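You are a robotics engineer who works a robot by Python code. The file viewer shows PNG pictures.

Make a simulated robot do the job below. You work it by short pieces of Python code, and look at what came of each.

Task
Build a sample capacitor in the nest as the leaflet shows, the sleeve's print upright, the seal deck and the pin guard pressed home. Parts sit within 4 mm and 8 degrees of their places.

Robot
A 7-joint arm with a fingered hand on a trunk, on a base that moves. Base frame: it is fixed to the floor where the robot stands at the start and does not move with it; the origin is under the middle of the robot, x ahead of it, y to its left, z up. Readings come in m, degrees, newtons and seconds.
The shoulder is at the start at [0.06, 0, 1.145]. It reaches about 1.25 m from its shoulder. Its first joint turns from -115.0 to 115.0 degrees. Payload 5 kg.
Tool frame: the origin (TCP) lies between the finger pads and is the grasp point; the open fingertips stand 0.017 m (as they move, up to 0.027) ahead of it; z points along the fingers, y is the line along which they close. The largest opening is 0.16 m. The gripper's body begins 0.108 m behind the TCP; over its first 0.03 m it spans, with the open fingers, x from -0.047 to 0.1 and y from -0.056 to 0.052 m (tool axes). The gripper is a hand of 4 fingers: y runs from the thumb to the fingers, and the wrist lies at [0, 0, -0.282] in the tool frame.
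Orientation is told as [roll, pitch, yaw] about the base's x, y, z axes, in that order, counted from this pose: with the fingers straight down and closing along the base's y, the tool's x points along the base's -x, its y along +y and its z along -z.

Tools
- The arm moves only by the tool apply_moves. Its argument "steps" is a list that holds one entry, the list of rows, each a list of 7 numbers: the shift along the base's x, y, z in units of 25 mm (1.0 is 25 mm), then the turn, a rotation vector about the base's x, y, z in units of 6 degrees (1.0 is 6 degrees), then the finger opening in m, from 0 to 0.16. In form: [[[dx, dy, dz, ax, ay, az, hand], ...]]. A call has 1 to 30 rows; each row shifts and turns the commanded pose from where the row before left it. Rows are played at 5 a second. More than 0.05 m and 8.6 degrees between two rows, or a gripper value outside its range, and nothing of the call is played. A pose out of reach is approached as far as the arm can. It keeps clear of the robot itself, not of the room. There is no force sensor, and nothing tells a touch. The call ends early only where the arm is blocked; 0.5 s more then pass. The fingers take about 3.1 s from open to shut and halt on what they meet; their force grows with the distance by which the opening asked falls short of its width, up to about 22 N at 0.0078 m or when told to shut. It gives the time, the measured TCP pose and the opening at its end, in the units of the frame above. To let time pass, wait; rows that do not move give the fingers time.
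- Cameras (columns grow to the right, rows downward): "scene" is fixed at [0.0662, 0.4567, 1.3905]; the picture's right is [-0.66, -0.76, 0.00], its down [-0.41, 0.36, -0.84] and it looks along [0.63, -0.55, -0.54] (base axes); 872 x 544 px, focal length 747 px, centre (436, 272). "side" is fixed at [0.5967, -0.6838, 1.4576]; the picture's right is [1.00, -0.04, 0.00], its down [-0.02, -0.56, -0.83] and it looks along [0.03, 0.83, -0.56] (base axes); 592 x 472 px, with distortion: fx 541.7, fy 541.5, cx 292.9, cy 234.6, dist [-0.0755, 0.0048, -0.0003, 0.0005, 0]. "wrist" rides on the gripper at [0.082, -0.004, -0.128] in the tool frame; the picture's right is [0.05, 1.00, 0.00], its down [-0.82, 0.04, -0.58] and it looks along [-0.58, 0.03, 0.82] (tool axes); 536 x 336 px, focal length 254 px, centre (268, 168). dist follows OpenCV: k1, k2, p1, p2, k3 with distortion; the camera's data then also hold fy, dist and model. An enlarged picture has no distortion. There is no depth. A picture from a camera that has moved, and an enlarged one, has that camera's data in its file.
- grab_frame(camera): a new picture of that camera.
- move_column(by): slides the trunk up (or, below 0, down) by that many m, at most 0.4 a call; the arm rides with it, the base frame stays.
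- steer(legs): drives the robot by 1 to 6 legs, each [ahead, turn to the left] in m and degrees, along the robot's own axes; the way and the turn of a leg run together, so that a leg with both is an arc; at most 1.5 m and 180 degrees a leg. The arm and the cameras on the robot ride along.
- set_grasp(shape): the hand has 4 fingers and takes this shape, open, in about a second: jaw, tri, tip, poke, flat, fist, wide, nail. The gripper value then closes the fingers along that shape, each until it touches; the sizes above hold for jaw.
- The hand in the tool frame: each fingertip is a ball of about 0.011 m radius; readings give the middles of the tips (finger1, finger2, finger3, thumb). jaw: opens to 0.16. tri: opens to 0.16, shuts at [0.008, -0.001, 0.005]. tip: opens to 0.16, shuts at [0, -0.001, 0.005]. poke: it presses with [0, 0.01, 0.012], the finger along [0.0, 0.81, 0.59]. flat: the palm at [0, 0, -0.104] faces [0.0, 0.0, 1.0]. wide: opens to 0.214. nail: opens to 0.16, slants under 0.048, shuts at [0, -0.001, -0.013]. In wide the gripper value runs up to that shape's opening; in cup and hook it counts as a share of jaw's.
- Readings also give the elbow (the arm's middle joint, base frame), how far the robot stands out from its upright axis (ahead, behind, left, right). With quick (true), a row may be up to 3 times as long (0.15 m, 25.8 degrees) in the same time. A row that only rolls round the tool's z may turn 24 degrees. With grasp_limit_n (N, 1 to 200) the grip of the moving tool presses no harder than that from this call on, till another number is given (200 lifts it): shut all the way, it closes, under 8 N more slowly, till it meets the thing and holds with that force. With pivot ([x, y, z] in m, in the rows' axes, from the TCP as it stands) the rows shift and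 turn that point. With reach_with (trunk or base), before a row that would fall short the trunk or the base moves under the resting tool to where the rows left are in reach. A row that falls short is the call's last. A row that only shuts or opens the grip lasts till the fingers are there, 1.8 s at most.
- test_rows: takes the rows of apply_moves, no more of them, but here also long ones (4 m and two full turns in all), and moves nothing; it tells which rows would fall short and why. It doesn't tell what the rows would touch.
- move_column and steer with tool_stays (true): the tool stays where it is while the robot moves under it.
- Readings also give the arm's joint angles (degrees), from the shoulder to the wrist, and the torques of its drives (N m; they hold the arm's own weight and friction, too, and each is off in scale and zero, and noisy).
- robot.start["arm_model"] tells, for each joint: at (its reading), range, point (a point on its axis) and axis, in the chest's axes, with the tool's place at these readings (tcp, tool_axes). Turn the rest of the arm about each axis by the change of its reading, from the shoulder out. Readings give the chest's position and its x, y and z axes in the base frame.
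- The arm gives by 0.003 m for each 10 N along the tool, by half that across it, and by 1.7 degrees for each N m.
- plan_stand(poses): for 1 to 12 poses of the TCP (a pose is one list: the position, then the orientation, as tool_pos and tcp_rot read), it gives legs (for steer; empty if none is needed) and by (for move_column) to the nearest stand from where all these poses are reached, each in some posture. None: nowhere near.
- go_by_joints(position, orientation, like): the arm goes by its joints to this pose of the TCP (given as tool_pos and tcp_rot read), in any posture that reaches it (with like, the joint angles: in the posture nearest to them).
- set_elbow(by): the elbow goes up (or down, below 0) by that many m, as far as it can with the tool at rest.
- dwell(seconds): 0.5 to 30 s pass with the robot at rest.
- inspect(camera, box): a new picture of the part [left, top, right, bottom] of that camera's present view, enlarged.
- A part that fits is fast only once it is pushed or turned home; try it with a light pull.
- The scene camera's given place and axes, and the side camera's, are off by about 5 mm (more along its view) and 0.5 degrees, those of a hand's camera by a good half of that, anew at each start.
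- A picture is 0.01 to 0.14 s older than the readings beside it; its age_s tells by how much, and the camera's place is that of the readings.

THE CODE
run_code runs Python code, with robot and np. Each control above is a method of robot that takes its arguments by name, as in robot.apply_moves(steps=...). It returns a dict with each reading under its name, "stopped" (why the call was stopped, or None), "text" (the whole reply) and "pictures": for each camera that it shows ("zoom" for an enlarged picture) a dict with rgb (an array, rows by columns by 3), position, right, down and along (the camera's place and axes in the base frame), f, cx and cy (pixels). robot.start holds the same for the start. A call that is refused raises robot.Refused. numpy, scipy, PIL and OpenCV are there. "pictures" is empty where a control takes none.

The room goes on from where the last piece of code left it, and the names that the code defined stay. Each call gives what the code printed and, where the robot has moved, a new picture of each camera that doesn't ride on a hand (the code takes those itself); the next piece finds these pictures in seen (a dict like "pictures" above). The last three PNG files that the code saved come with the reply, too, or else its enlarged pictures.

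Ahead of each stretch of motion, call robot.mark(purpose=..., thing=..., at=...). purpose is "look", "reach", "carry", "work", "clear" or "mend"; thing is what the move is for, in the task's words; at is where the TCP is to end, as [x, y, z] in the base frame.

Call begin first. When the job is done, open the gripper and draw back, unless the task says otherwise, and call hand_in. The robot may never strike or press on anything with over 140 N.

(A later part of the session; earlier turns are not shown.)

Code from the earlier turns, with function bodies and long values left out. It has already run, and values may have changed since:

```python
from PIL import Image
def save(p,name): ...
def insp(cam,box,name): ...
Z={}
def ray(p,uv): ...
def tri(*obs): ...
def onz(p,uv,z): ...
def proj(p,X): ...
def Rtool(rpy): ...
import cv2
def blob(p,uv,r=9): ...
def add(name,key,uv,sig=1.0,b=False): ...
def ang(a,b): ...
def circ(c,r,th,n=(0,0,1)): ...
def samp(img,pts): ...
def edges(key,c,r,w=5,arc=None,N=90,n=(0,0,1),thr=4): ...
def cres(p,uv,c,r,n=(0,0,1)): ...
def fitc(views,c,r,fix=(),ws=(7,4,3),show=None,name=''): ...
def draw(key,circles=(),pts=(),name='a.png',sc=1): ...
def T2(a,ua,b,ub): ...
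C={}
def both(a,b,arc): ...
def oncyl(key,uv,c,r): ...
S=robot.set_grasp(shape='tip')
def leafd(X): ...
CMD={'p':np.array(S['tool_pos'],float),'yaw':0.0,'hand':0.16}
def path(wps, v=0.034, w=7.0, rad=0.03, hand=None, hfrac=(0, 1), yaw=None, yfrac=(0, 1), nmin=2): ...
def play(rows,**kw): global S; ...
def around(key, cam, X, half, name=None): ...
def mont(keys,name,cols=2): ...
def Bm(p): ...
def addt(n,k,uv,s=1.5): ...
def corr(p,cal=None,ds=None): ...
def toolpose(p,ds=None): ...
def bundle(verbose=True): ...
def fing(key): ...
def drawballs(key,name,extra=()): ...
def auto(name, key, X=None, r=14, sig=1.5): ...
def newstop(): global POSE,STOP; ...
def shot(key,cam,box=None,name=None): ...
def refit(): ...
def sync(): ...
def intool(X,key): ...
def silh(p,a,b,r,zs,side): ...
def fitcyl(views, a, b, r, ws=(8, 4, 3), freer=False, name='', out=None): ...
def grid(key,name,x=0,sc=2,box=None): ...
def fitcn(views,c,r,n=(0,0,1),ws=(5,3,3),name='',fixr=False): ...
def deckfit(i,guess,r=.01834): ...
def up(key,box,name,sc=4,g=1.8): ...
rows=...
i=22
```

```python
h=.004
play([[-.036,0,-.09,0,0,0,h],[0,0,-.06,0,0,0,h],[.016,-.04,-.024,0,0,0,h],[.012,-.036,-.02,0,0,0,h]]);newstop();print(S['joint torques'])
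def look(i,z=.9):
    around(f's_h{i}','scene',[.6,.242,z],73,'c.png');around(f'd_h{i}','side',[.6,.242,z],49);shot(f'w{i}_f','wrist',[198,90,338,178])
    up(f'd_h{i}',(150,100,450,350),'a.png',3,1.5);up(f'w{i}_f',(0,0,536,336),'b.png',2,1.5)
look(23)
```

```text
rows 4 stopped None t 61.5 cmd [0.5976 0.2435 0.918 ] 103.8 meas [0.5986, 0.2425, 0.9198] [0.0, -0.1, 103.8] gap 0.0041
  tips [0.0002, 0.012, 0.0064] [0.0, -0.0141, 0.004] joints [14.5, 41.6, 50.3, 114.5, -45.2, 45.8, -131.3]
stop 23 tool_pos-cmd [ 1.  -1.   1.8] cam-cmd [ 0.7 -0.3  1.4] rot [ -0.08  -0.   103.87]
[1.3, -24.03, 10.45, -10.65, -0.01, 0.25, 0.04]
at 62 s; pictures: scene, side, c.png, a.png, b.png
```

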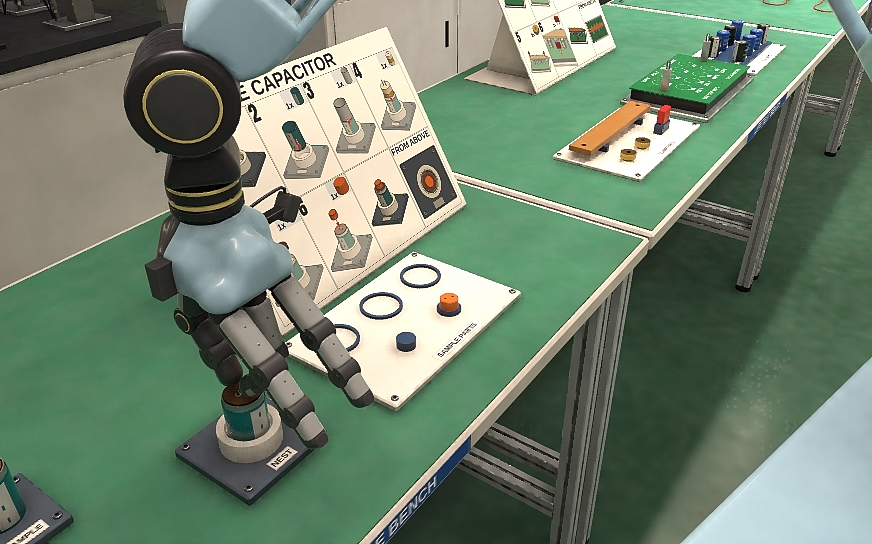

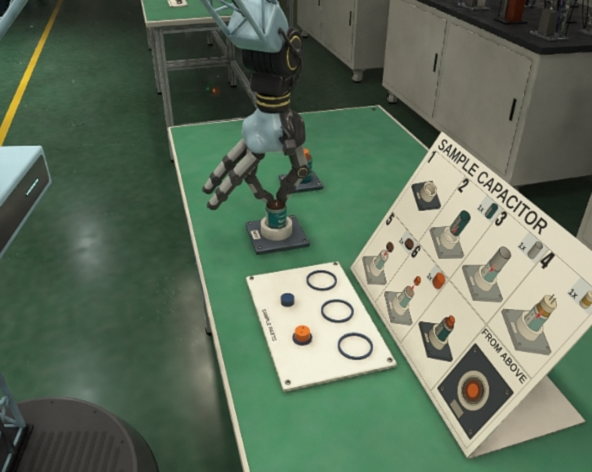

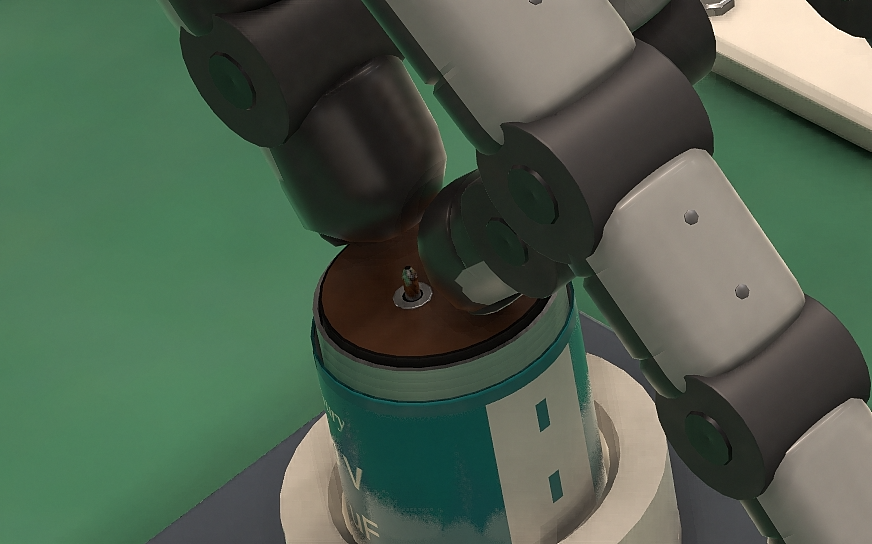

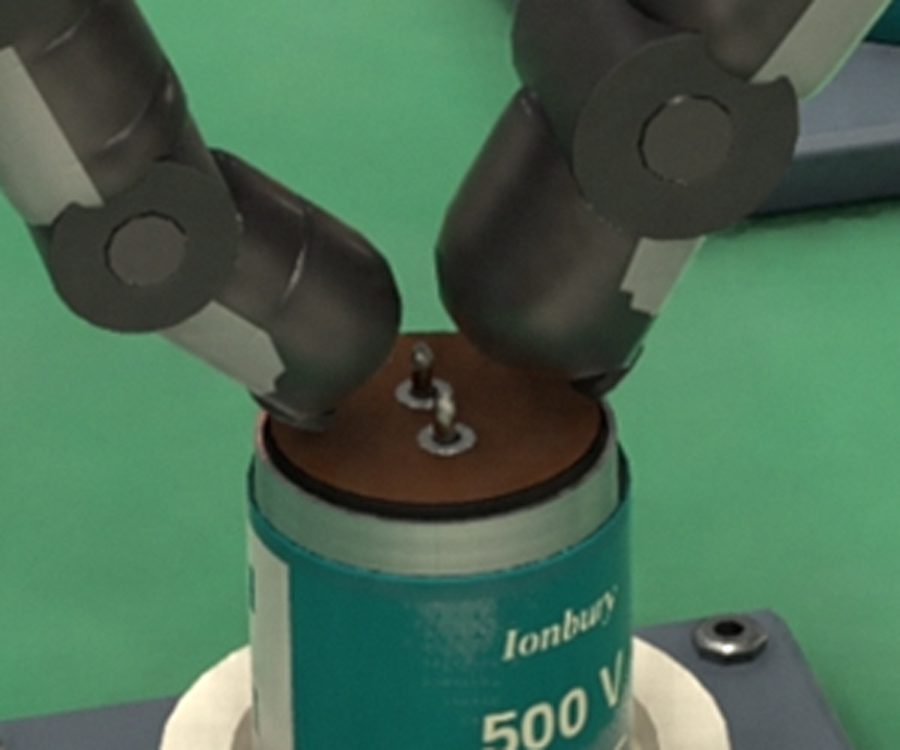

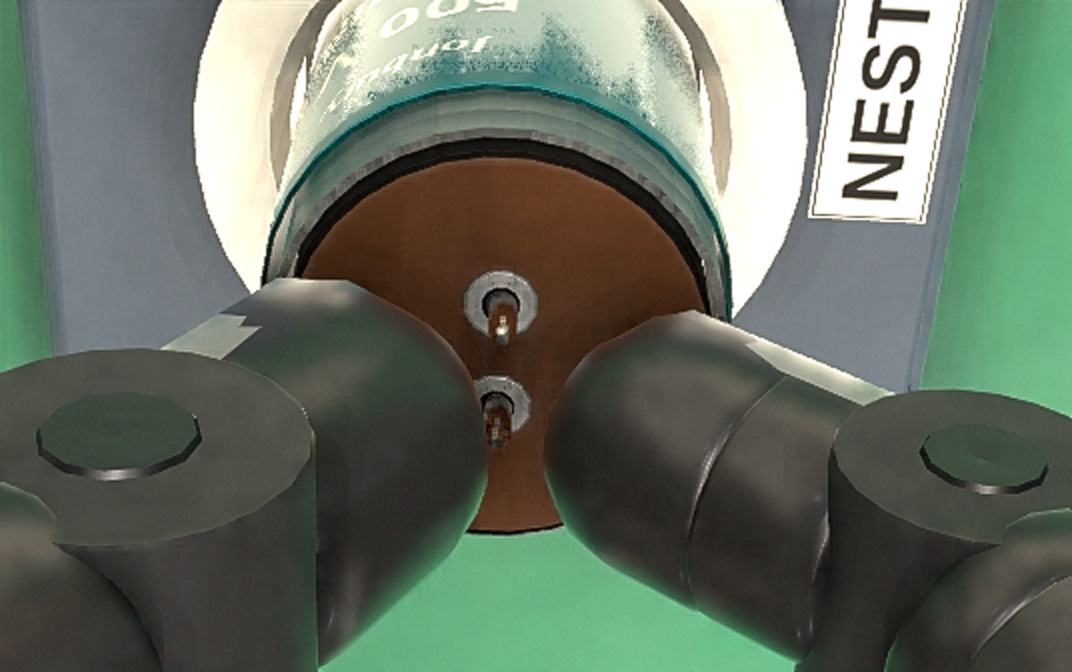

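```python
def deckz(i):
    hs=[]
    x=fitc([(f'd_h{i}',[(-65,65)]),(f's_h{i}',[(-120,-5)])],[.5996,.2424,DZ],.01834,name='deck top',fix=(3,),ws=(5,3,2))
    return x
DZ=.8997
x=deckz(23)
print('hole',T2('s_h23',(412,295),'d_h23',(150+422/3,100+392/3)),'tip',T2('s_h23',(408,267),'d_h23',(150+421/3,100+344/3)))
tq0=np.array(S['joint torques'])
play([[0,0,-.09,0,0,0,h],[0,0,-.09,0,0,0,h],[0,0,-.08,0,0,0,h],[0,0,-.07,0,0,0,h],[0,0,-.05,0,0,0,h]]);newstop();print(np.array(S['joint torques'])-tq0)
look(24)
```

```text
deck top c [599.44 242.49 899.78] D 36.68 med res 0.23 59
hole [0.5982 0.2475 0.8997] tip [0.5981 0.2474 0.9058]
rows 5 stopped None t 62.8 cmd [0.5976 0.2435 0.9085] 103.8 meas [0.5985, 0.2437, 0.9153] [-0.5, -0.1, 103.8] gap 0.0048
  tips [0.0002, 0.012, 0.0064] [0.0003, -0.0139, 0.0037] joints [14.1, 41.8, 49.6, 114.7, -45.9, 44.9, -130.7]
stop 24 tool_pos-cmd [0.9 0.2 6.8] cam-cmd [1.  0.9 6.1] rot [ -0.52  -0.14 103.88]
[-0.57  3.66 -2.5   5.22  0.45  0.15  0.14]
at 63 s; pictures: scene, side, c.png, a.png, b.png
```

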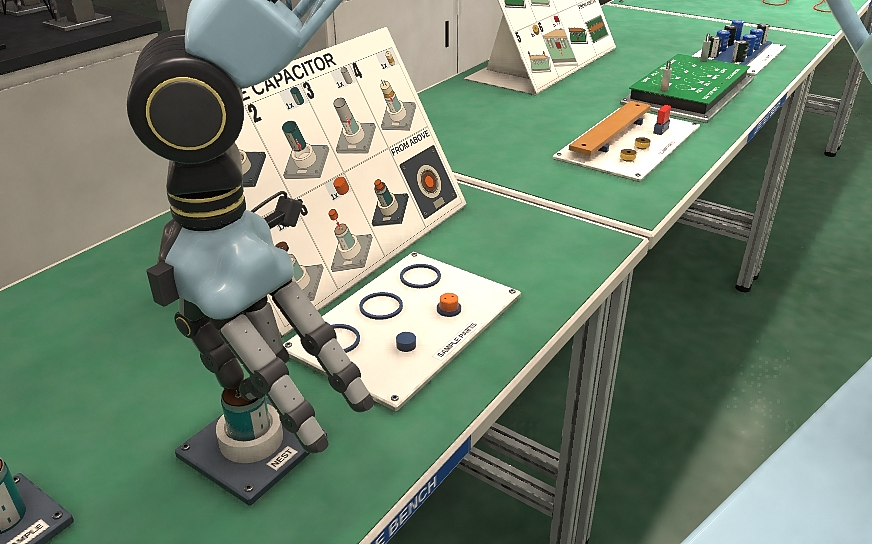

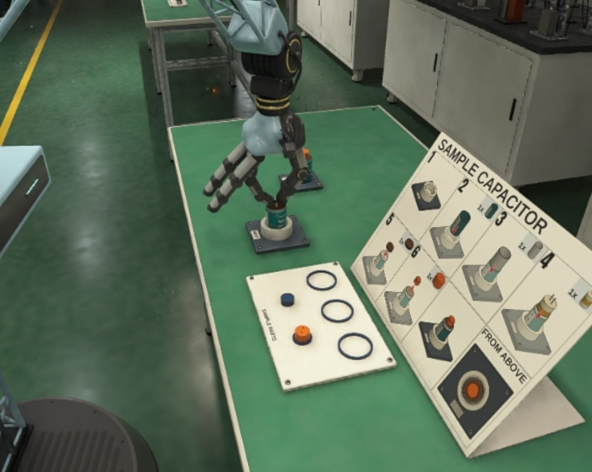

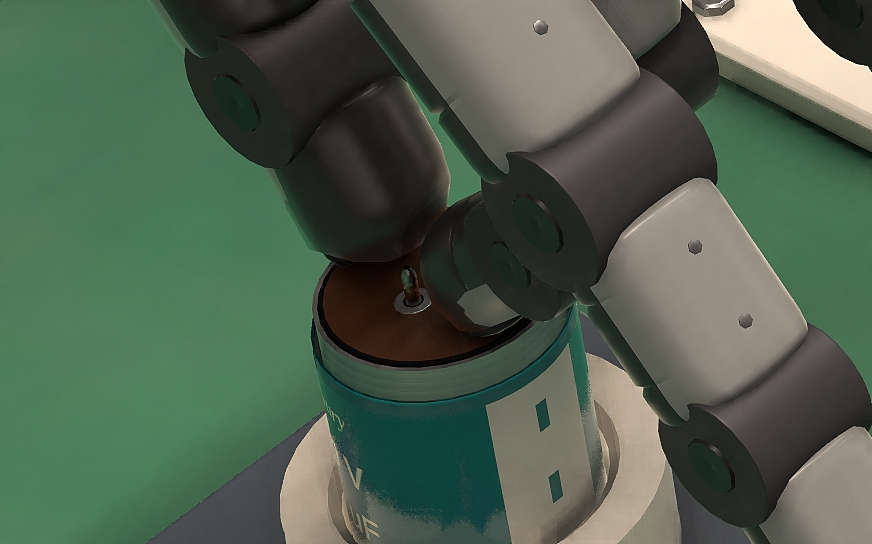

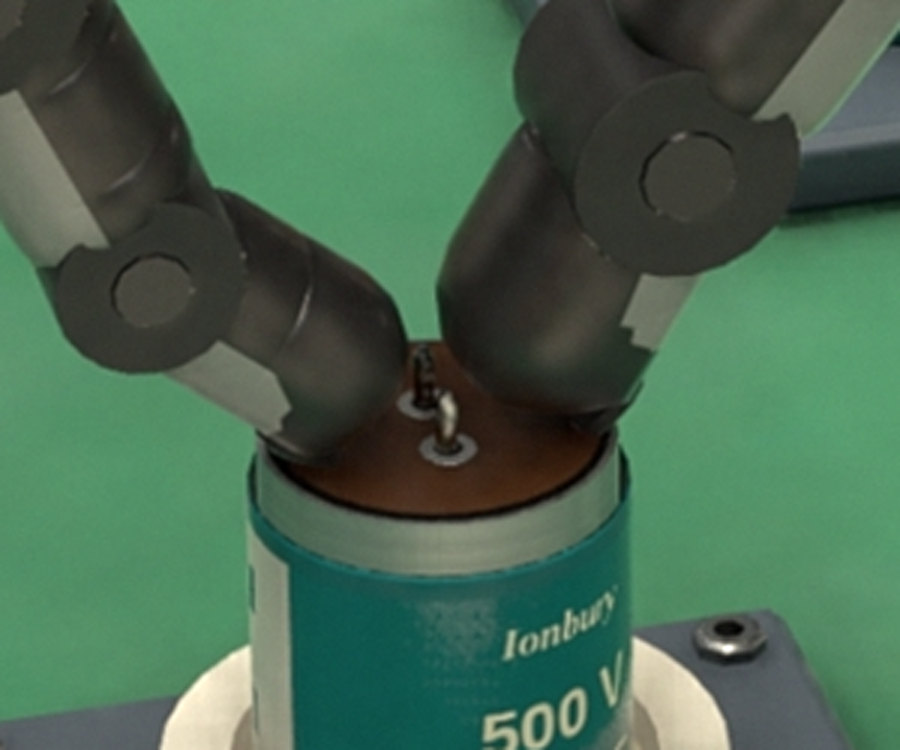

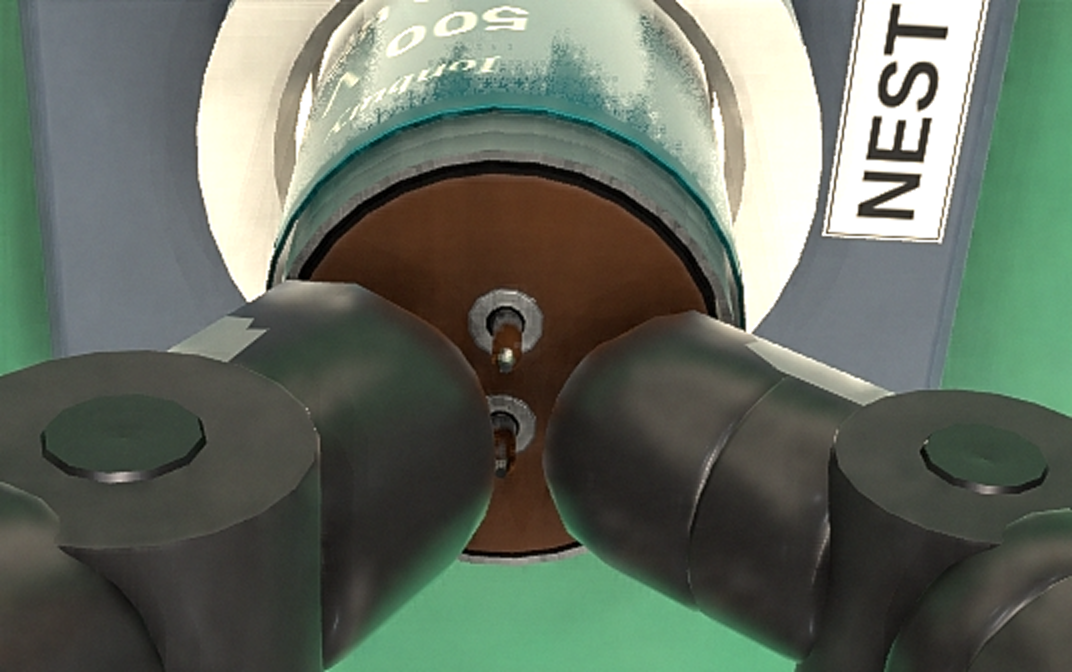

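```python
DZ=.8984;x=deckz(24)
print('hole',T2('s_h24',(412.5,301),'d_h24',(150+423/3,100+403/3)))
sx=np.array([.6660,.4597,.8945])
around('w24_s','wrist',sx,45);up('w24_s',(0,0,536,336),'a.png',2,1.3)
up('d_samp',(220,60,400,220),'b.png',5,1.5)
up('d_h24',(205,170,385,330),'c.png',5,1.5)
```

```text
deck top c [600.43 242.08 897.63] D 36.68 med res 0.48 52
hole [0.5983 0.2475 0.8983]
at 63 s; pictures: a.png, b.png, c.png
```

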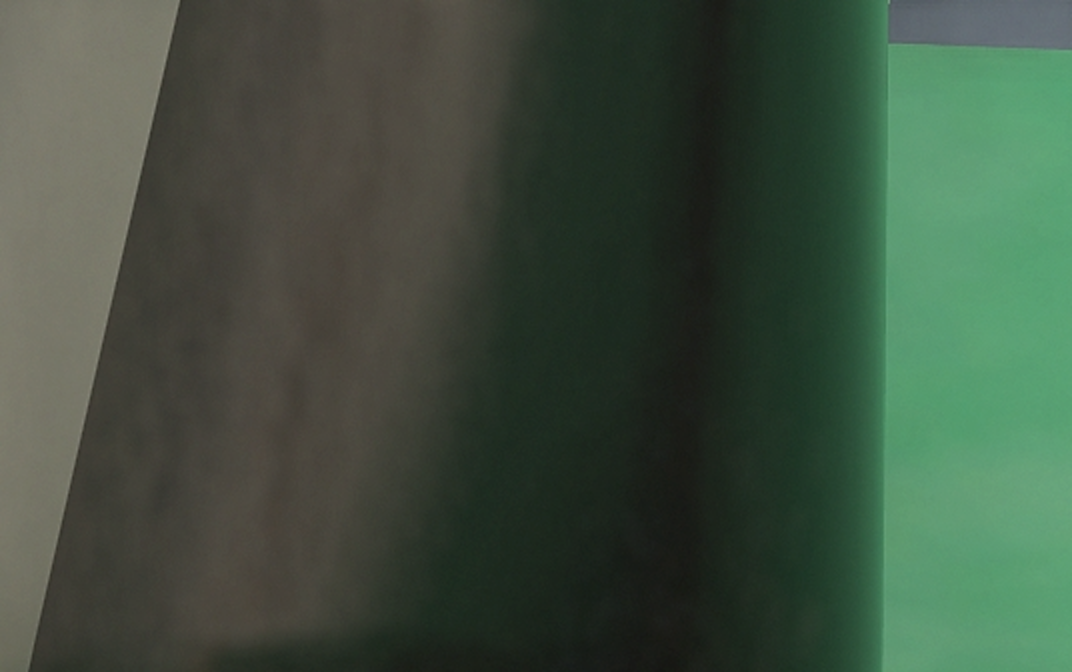

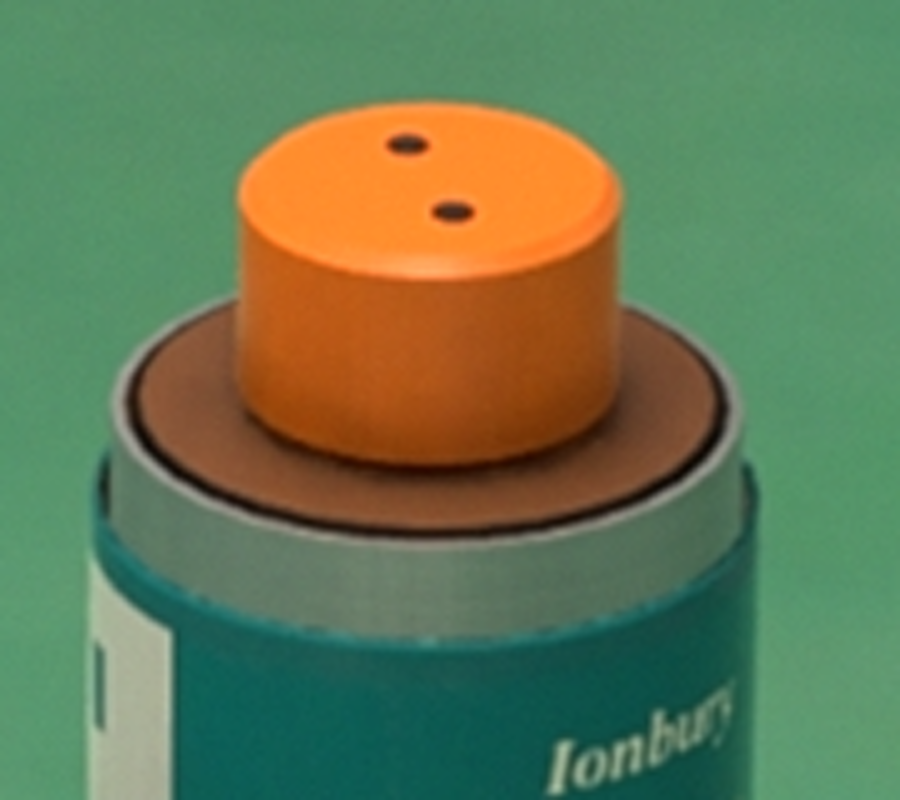

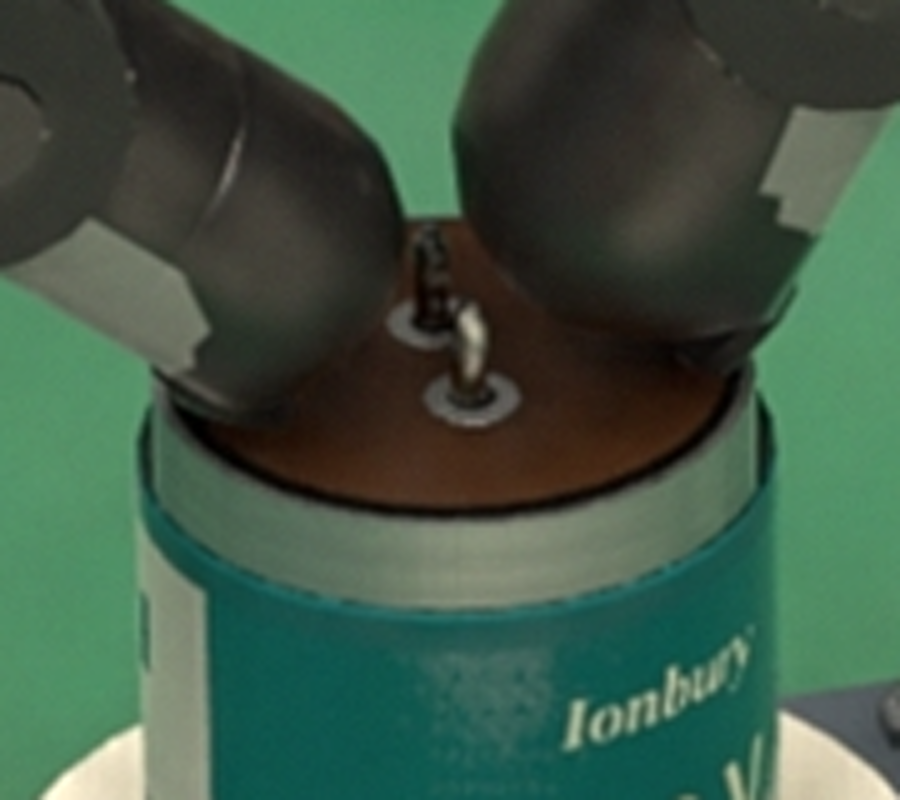

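```python
play([[0,0,-.08,0,0,0,h],[0,0,-.07,0,0,0,h]]);newstop();print(np.array(S['joint torques'])-tq0)
look(25)
def shift(k1,k2,box):
    a=Z[k1]['rgb'].astype(np.float32).mean(2);b=Z[k2]['rgb'].astype(np.float32).mean(2)
    T=a[box[1]:box[3],box[0]:box[2]];m=12;Sx=b[box[1]-m:box[3]+m,box[0]-m:box[2]+m]
    T=cv2.resize(T,None,fx=4,fy=4,interpolation=cv2.INTER_CUBIC);Sx=cv2.resize(Sx,None,fx=4,fy=4,interpolation=cv2.INTER_CUBIC)
    r=cv2.matchTemplate(Sx,T,cv2.TM_CCOEFF_NORMED);j,i=np.unravel_index(r.argmax(),r.shape);return i/4-m,j/4-m,round(float(r.max()),2)
print('eyelet side',shift('d_h24','d_h25',(287,247,312,258)),'scene',shift('s_h24','s_h25',(390,298,430,318)),'sleeve',shift('s_h24','s_h25',(470,370,560,440)))
```

```text
rows 2 stopped None t 63.6 cmd [0.5976 0.2435 0.9047] 103.8 meas [0.5987, 0.2438, 0.9149] [-0.6, -0.1, 103.8] gap 0.0055
  tips [0.0002, 0.012, 0.0064] [0.0003, -0.0139, 0.0037] joints [14.0, 41.8, 49.5, 114.7, -46.1, 44.8, -130.6]
stop 25 tool_pos-cmd [ 1.1  0.3 10.2] cam-cmd [ 1.5 -1.6 10.3] rot [ -0.7    0.03 103.89]
[-0.22  5.9  -4.28  6.92  0.7   0.09 -0.12]
eyelet side (np.float64(0.25), np.float64(0.25), 0.97) scene (np.float64(-0.25), np.float64(0.5), 0.92) sleeve (np.float64(0.0), np.float64(0.0), 1.0)
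at 64 s; pictures: scene, side, c.png, a.png, b.png
```

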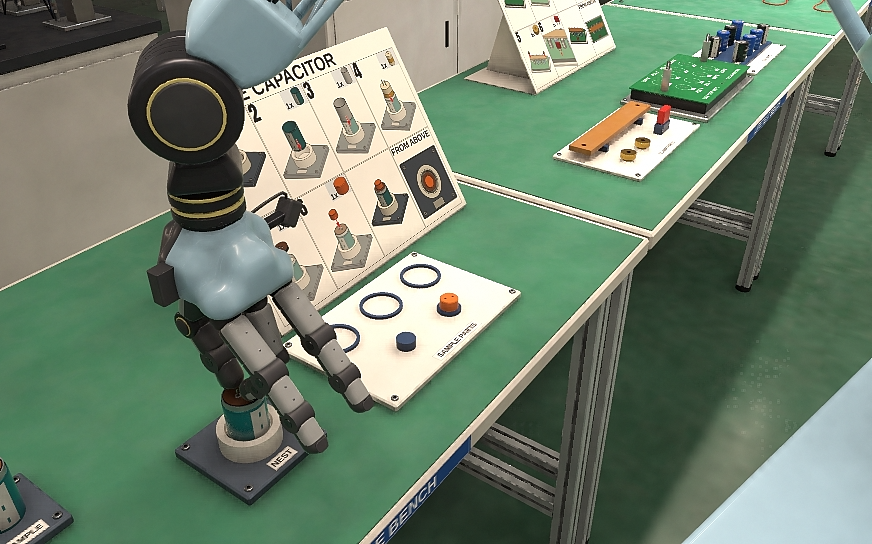

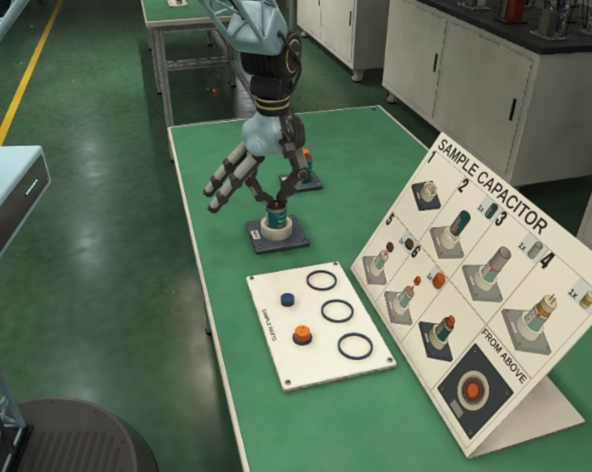

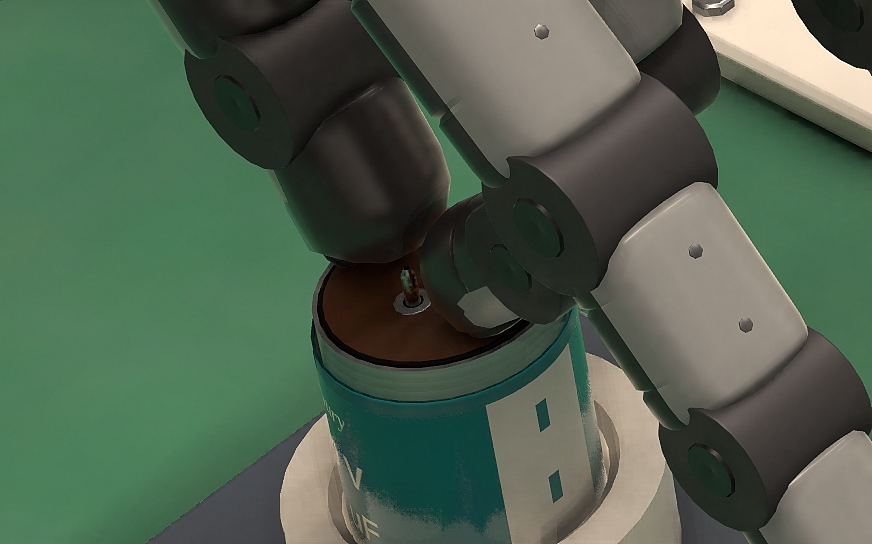

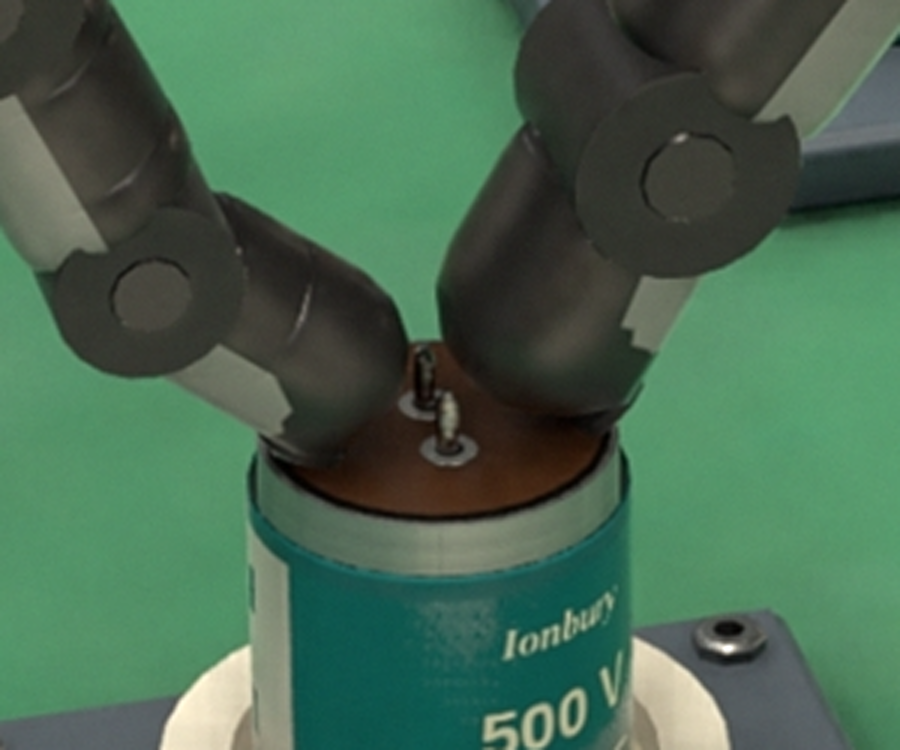

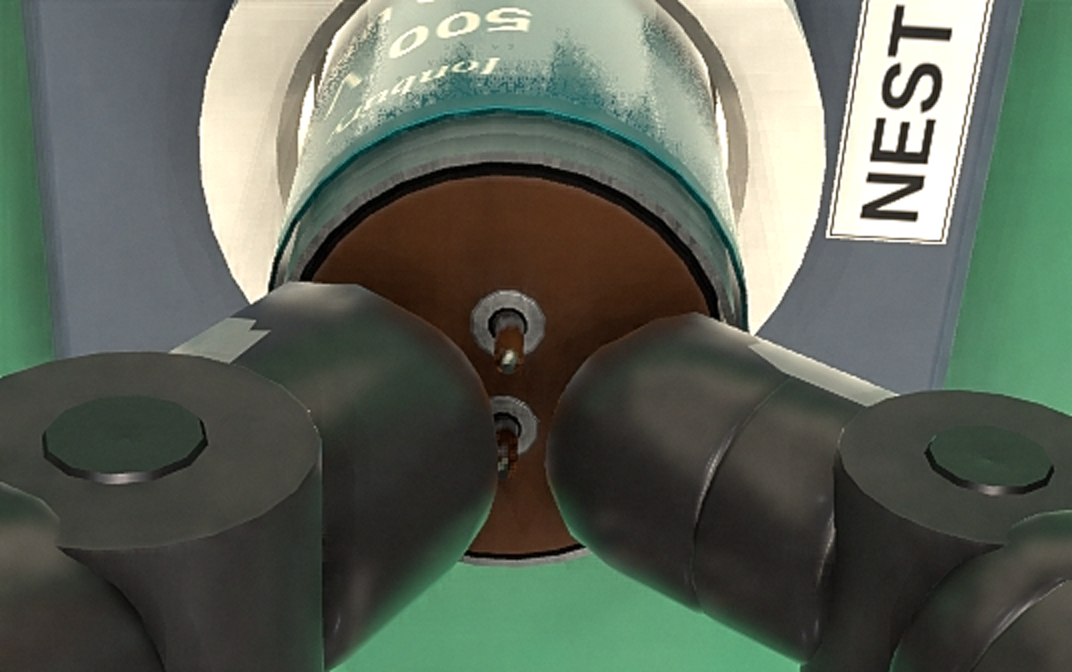

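```python
robot.mark(purpose='reach',thing='pin guard',at=[.6359,-.062,.851])
p0=CMD['p'].copy();tg=np.array([.6356,-.0614,.8488])
rows=path([[p0[0],p0[1],.962],[tg[0],tg[1],.93],tg],rad=.035,v=.034,yaw=73.3,yfrac=(.12,.8),hand=.038,hfrac=(.12,.6))
print(robot.test_rows(steps=[rows])['text'])
play(rows);newstop()
shot('w26_f','wrist',[208,115,328,190]);around('d_h26','side',C['guard'][:3],49);around('s_p26','scene',[.6,.242,.89],73,'c.png')
x=fitc(['w26_f'],C['guard'][:3],.011,name='wrist z fixed',ws=(14,6,3),fix=(2,));print(intool(x,'w26_f')*1000, intool(C['guard'],'w26_f')*1000)
drawballs('w26_f','a.png',[x]);drawballs('d_h26','b.png',[C['guard']]);
```

```text
every row is in reach
fingertips at the last pose, as now bent (base frame): [[0.508, -0.055, 0.866], [0.625, -0.059, 0.845], [0.525, 0.002, 0.866], [0.649, -0.067, 0.847]]
rows 18 stopped None t 67.6 cmd [ 0.6356 -0.0614  0.8488] 73.3 meas [0.6362, -0.0618, 0.8515] [0.2, 0.1, 73.3] gap 0.0384
  tips [0.0004, 0.0299, 0.0057] [0.0, -0.0317, 0.0037] joints [36.7, 43.2, 38.3, 116.3, -45.5, 36.8, -130.8]
stop 26 tool_pos-cmd [ 0.6 -0.4  2.7] cam-cmd [ 0.8 -1.1  1.6] rot [ 0.12  0.3  73.44]
wrist z fixed c [637.21 -63.33 850.01] D 23.74 med res 0.22 87
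[ 0.5316 -1.0261  0.3762] [-0.4165 -0.4246  0.3726]
at 68 s; pictures: scene, side, c.png, a.png, b.png
```

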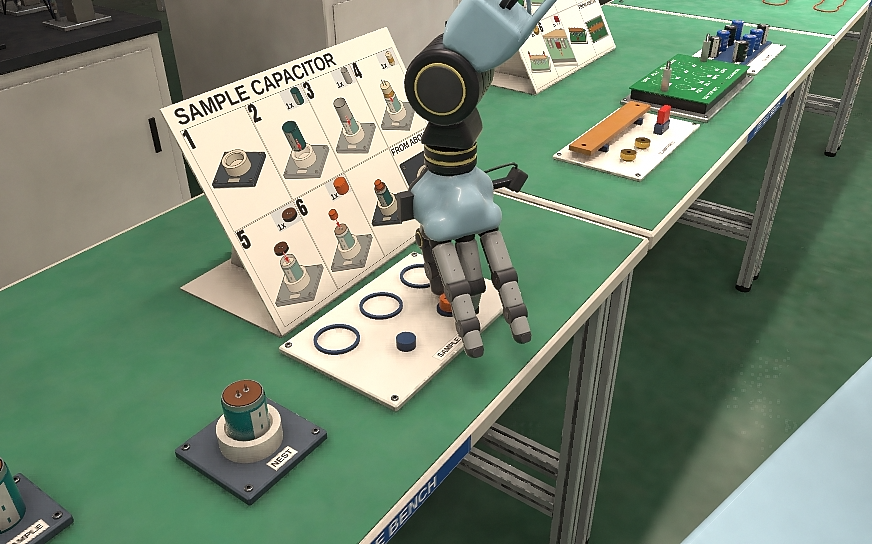

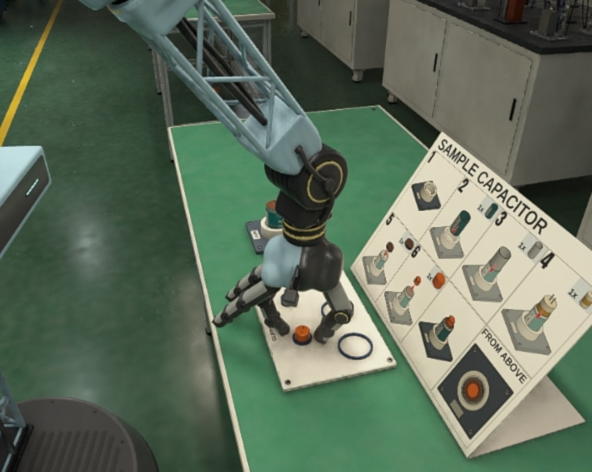

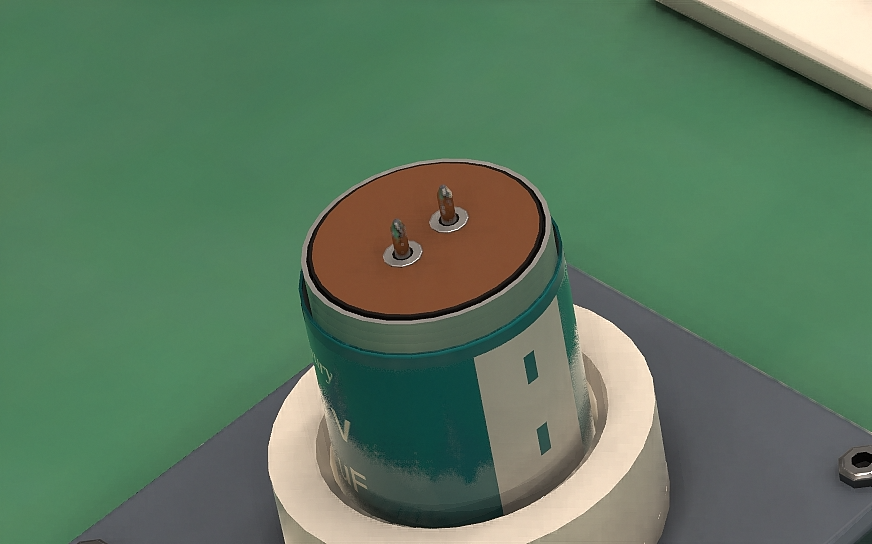

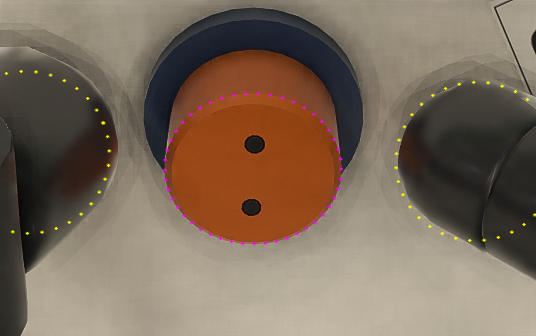

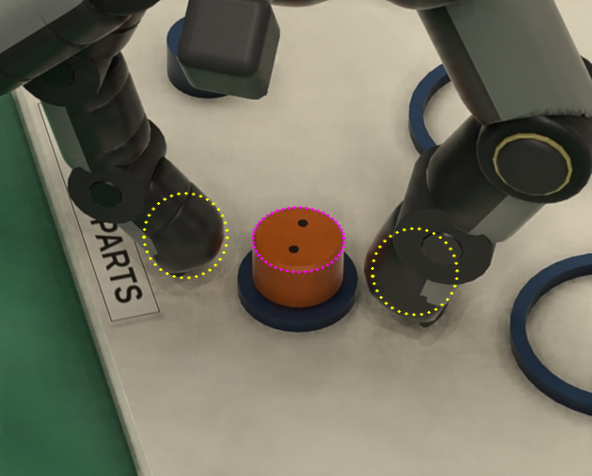

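```python
play([[.016,-.008,0,0,0,0,.032],[0,0,0,0,0,0,0.0]],grasp_limit_n=7);newstop()
shot('w27_f','wrist',[208,115,328,190]);around('d_h27','side',C['guard'][:3],49,'b.png')
x=fitc([('w27_f',[(-65,65),(115,245)])],C['guard'][:3],.0119,name='wrist',ws=(10,6,3),fix=(3,));GT=intool(x,'w27_f');print(GT*1000)
draw('w27_f',[x],name='a.png')
dk=fitcn(['s_p26'],[.5996,.2424,.8981],.01834,name='deck',fixr=True,ws=(2,2,2))
pa=T2('s_p26',(398,220),'d_h25',(150+423/3,100+345/3));pb=T2('s_p26',(444,186),'d_h25',(150+447/3,100+392/3));print(pa,pb,(pa+pb)/2)
ea=T2('s_p26',(402.5,253.5),'d_h25',(150+423/3,100+404/3));eb=T2('s_p26',(448.5,219.5),'d_h25',(150+448/3,100+450/3));print(ea,eb,(ea+eb)/2,np.degrees(np.arctan2(*(ea-eb)[[1,0]])))
draw('s_p26',[np.r_[dk[:3],dk[3]]/1000,C['can2']],name='c.png')
```

```text
rows 2 stopped None t 69.5 cmd [ 0.636  -0.0616  0.8488] 73.3 meas [0.6363, -0.0621, 0.8515] [0.2, 0.1, 73.4] gap 0.02
  tips [-0.0006, 0.0203, 0.0061] [-0.0005, -0.0218, 0.004] joints [36.7, 43.2, 38.3, 116.3, -45.6, 36.7, -130.8]
stop 27 tool_pos-cmd [ 0.3 -0.5  2.7] cam-cmd [ 0.5 -1.2  1.7] rot [ 0.06  0.29 73.47]
wrist c [637.21 -62.38 849.39] D 23.80 med res 0.27 62
[-0.6395 -0.5634  1.0962]
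deck c [606.44 239.72 892.04] D 36.68 tilt [-0.37  0.29] res 0.23 133
[0.5982 0.2471 0.9056] [0.6007 0.2374 0.9054] [0.5994 0.2423 0.9055]
[0.5982 0.2473 0.8982] [0.6008 0.2376 0.8981] [0.5995 0.2424 0.8982] 104.88547155659919
at 70 s; pictures: scene, side, b.png, a.png, c.png
```

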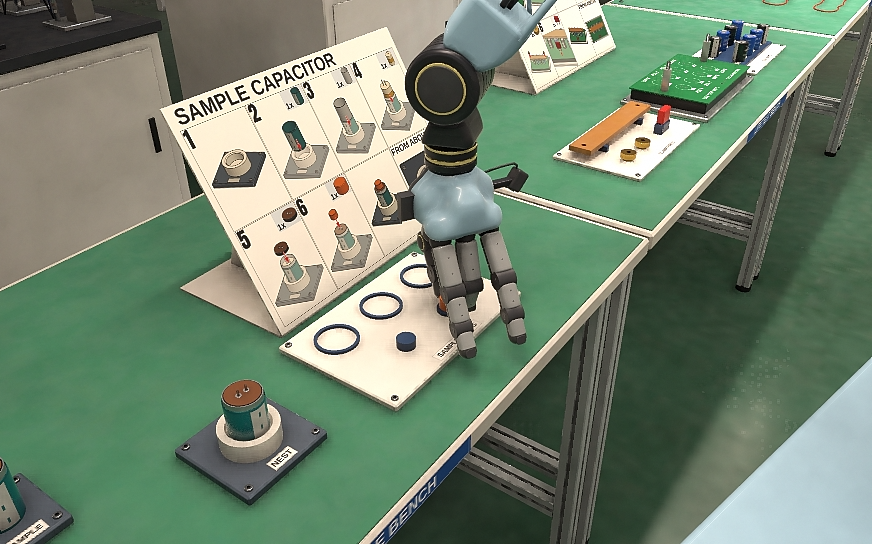

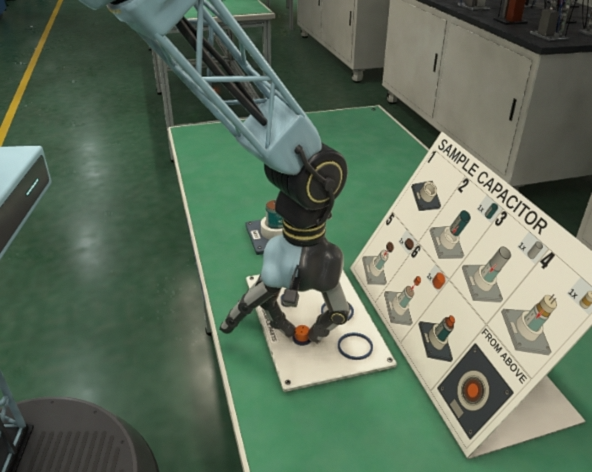

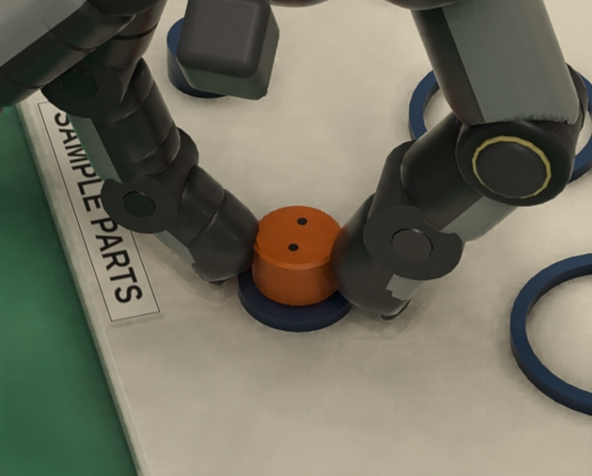

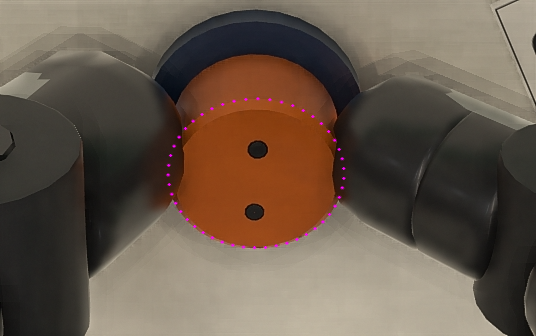

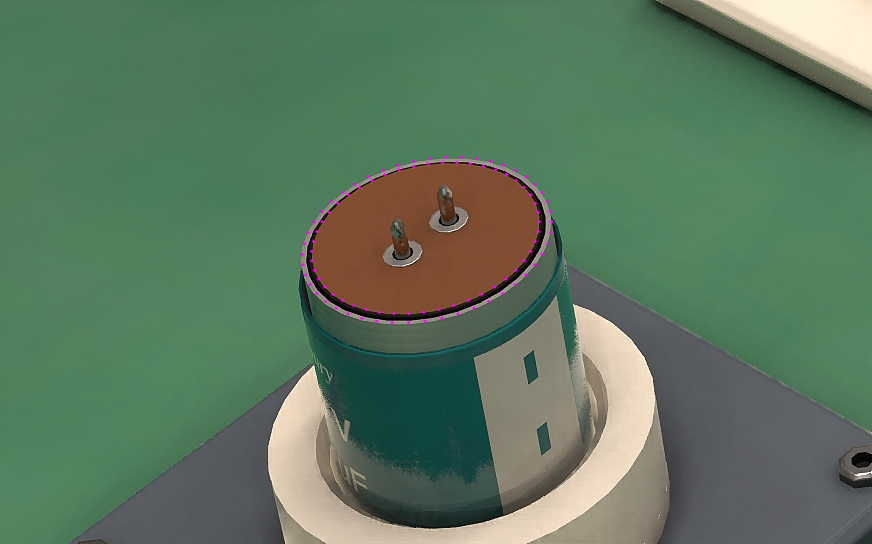

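```python
PIN=np.array([.59945,.2423,.9055])
robot.mark(purpose='carry',thing='pin guard',at=[.599,.2416,.916])
p0=CMD['p'].copy();tg=np.array([.5994,.2426,.9215])
rows=path([[p0[0],p0[1],.945],[tg[0],tg[1],.955],tg],rad=.04,v=.034,yaw=104.4,yfrac=(.1,.85))
play(rows);newstop()
def guardfit(i,guess):
    around(f's_h{i}','scene',[.6,.242,.91],73);around(f'd_h{i}','side',[.6,.242,.91],49);shot(f'w{i}_f','wrist',[208,105,328,180])
    up(f'd_h{i}',(150,100,450,350),'a.png',3,1.3);save(Z[f'w{i}_f'],'b.png');up(f's_h{i}',(250,100,600,400),'c.png',3,1.3)
guardfit(28,None)
```

```text
rows 18 stopped None t 73.6 cmd [0.5994 0.2426 0.9215] 104.4 meas [0.5993, 0.2426, 0.9223] [0.0, -0.1, 104.7] gap 0.0199
  tips [-0.0006, 0.0203, 0.0061] [-0.0005, -0.0218, 0.004] joints [15.0, 41.5, 50.7, 114.3, -45.1, 46.2, -132.4]
stop 28 tool_pos-cmd [-0.1 -0.   0.8] cam-cmd [-1.1  0.2 -0.1] rot [ -0.16   0.08 104.67]
at 74 s; pictures: scene, side, a.png, b.png, c.png
```

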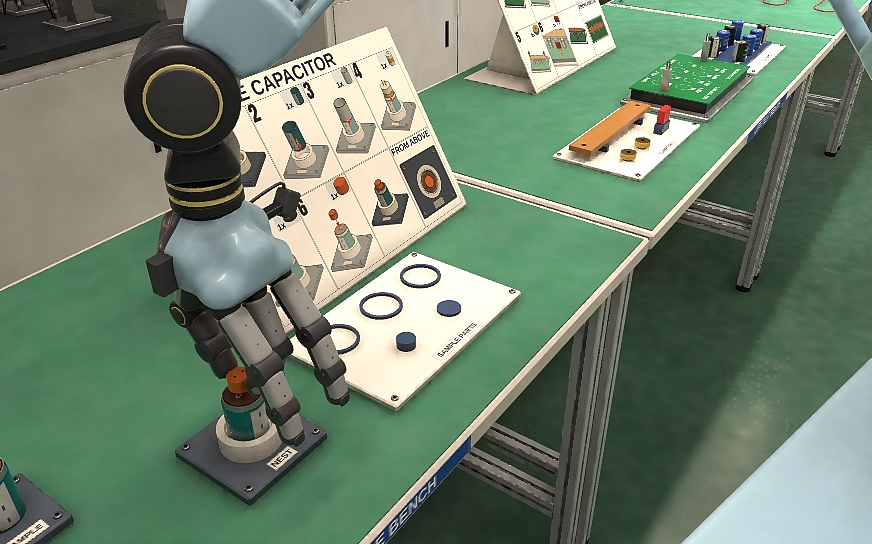

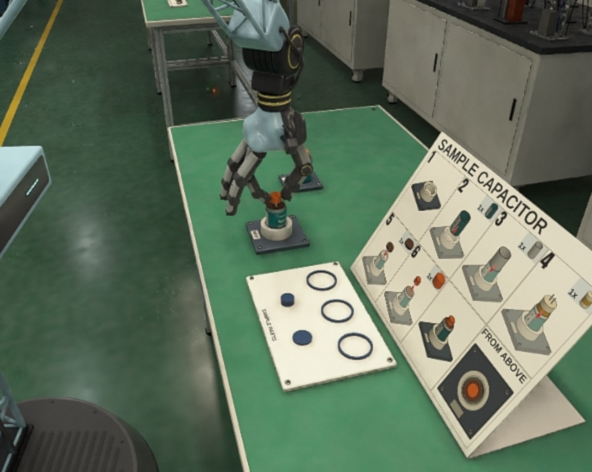

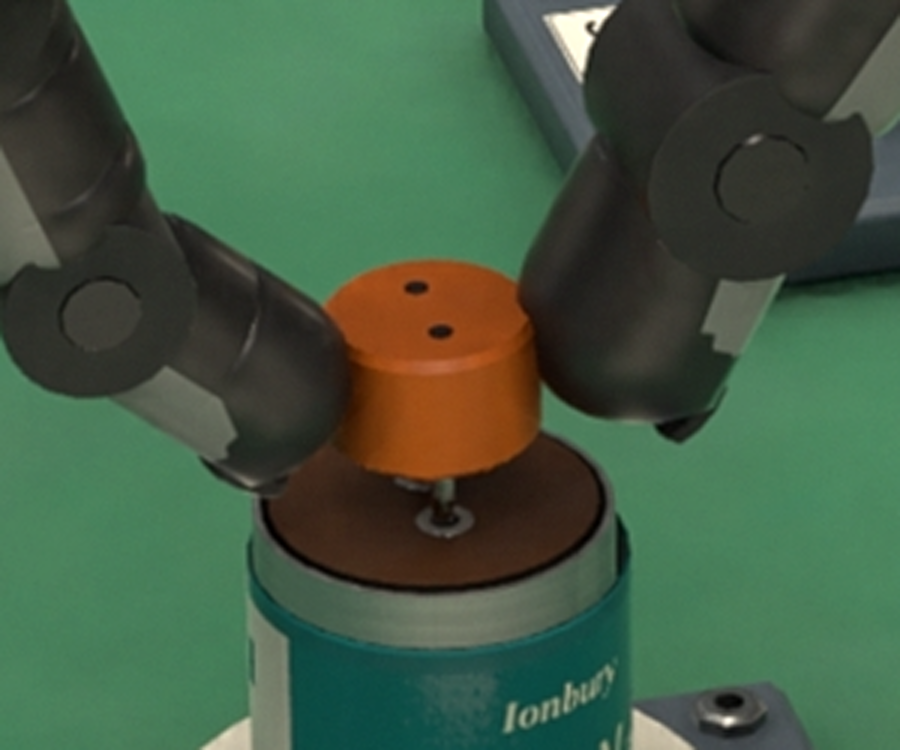

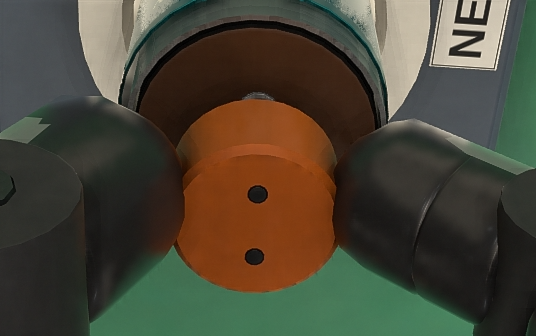

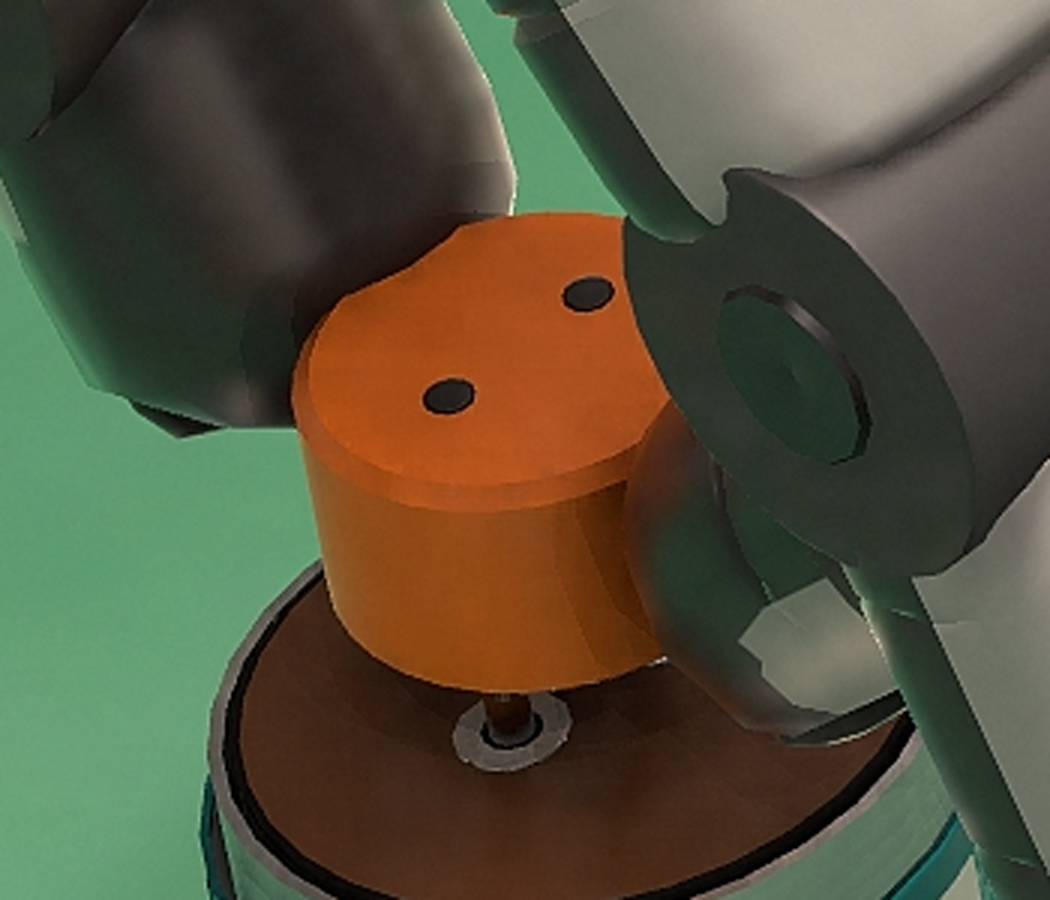

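```python
def holes(i,sa,sb,da,db):
    s,d=Z[f's_h{i}'],Z[f'd_h{i}']
    a=tri((corr(s),blob(s,sa,14)+.5),(corr(d),blob(d,da,8)+.5));b=tri((corr(s),blob(s,sb,12)+.5),(corr(d),blob(d,db,8)+.5))
    m=(a[0]+b[0])/2;print('holes',a[0]*1000,b[0]*1000,'err',a[1][0]*1000,b[1][0]*1000,'mid',m*1000,'dir',np.degrees(np.arctan2(*(a[0]-b[0])[[1,0]])),'mid-pins',(m-PIN)*1000);return m
m=holes(28,(250+449/3,100+396/3),(250+588/3,100+294/3),(150+416/3,100+288/3),(150+440/3,100+331/3))
gb=fitc([('d_h28',[(-50,80)]),('s_h28',[(-85,30)])],m-[0,0,.0138],.0119,name='lower rim',ws=(6,3,2),fix=(3,))
gt=fitc([('d_h28',[(-50,50),(140,220)]),('s_h28',[(-100,10)])],m-[0,0,.001],.0119,name='upper rim',ws=(2,2),fix=(3,))
pw=corr(Z['w28_f']);xw=fitcn([('w28_f',[(-60,60),(120,240)])],toolpose(Z['w28_f'])[0]+toolpose(Z['w28_f'])[1]@GT,.0119,name='wrist',fixr=True,ws=(3,2,2))
```

```text
holes [597.7321 247.4129 922.276 ] [600.2704 237.76   922.2422] err 0.21284198364203696 0.2243765491759875 mid [599.0013 242.5864 922.2591] dir 104.73286474708036 mid-pins [-0.4487  0.2864 16.7591]
lower rim c [599.24 242.51 908.32] D 23.80 med res 0.27 57
upper rim c [599.15 242.67 921.21] D 23.80 med res 0.43 68
wrist c [598.76 243.29 920.85] D 23.80 tilt [-1.18 -0.24] res 0.25 80
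at 74 s; pictures: none, as the robot has not moved
```

```python
play([[.01,-.008,-.06,0,0,0,0],[0,0,-.07,0,0,0,0],[0,0,-.07,0,0,0,0],[0,0,-.06,0,0,0,0]]);newstop();print(np.array(S['joint torques'])-tq0)
guardfit(29,None)
for i in(28,29): print(i,blob(Z[f'w{i}_f'],(258,194),16),blob(Z[f'w{i}_f'],(254,257),16))
```

```text
rows 4 stopped None t 74.8 cmd [0.5997 0.2424 0.915 ] 104.4 meas [0.6004, 0.2411, 0.9167] [0.0, -0.1, 104.7] gap 0.0199
  tips [-0.0006, 0.0203, 0.0061] [-0.0005, -0.0218, 0.004] joints [14.6, 41.9, 50.2, 114.4, -45.6, 45.7, -132.0]
stop 29 tool_pos-cmd [ 0.8 -1.3  1.7] cam-cmd [0.3 1.2 2. ] rot [ -0.14  -0.1  104.62]
[-0.22  0.01  0.92 -0.19  0.17 -0.02  0.  ]
28 [257.2786 193.9464] [253.9681 256.3705]
29 [257.2562 193.9466] [253.9921 256.3968]
at 75 s; pictures: scene, side, a.png, b.png, c.png
```

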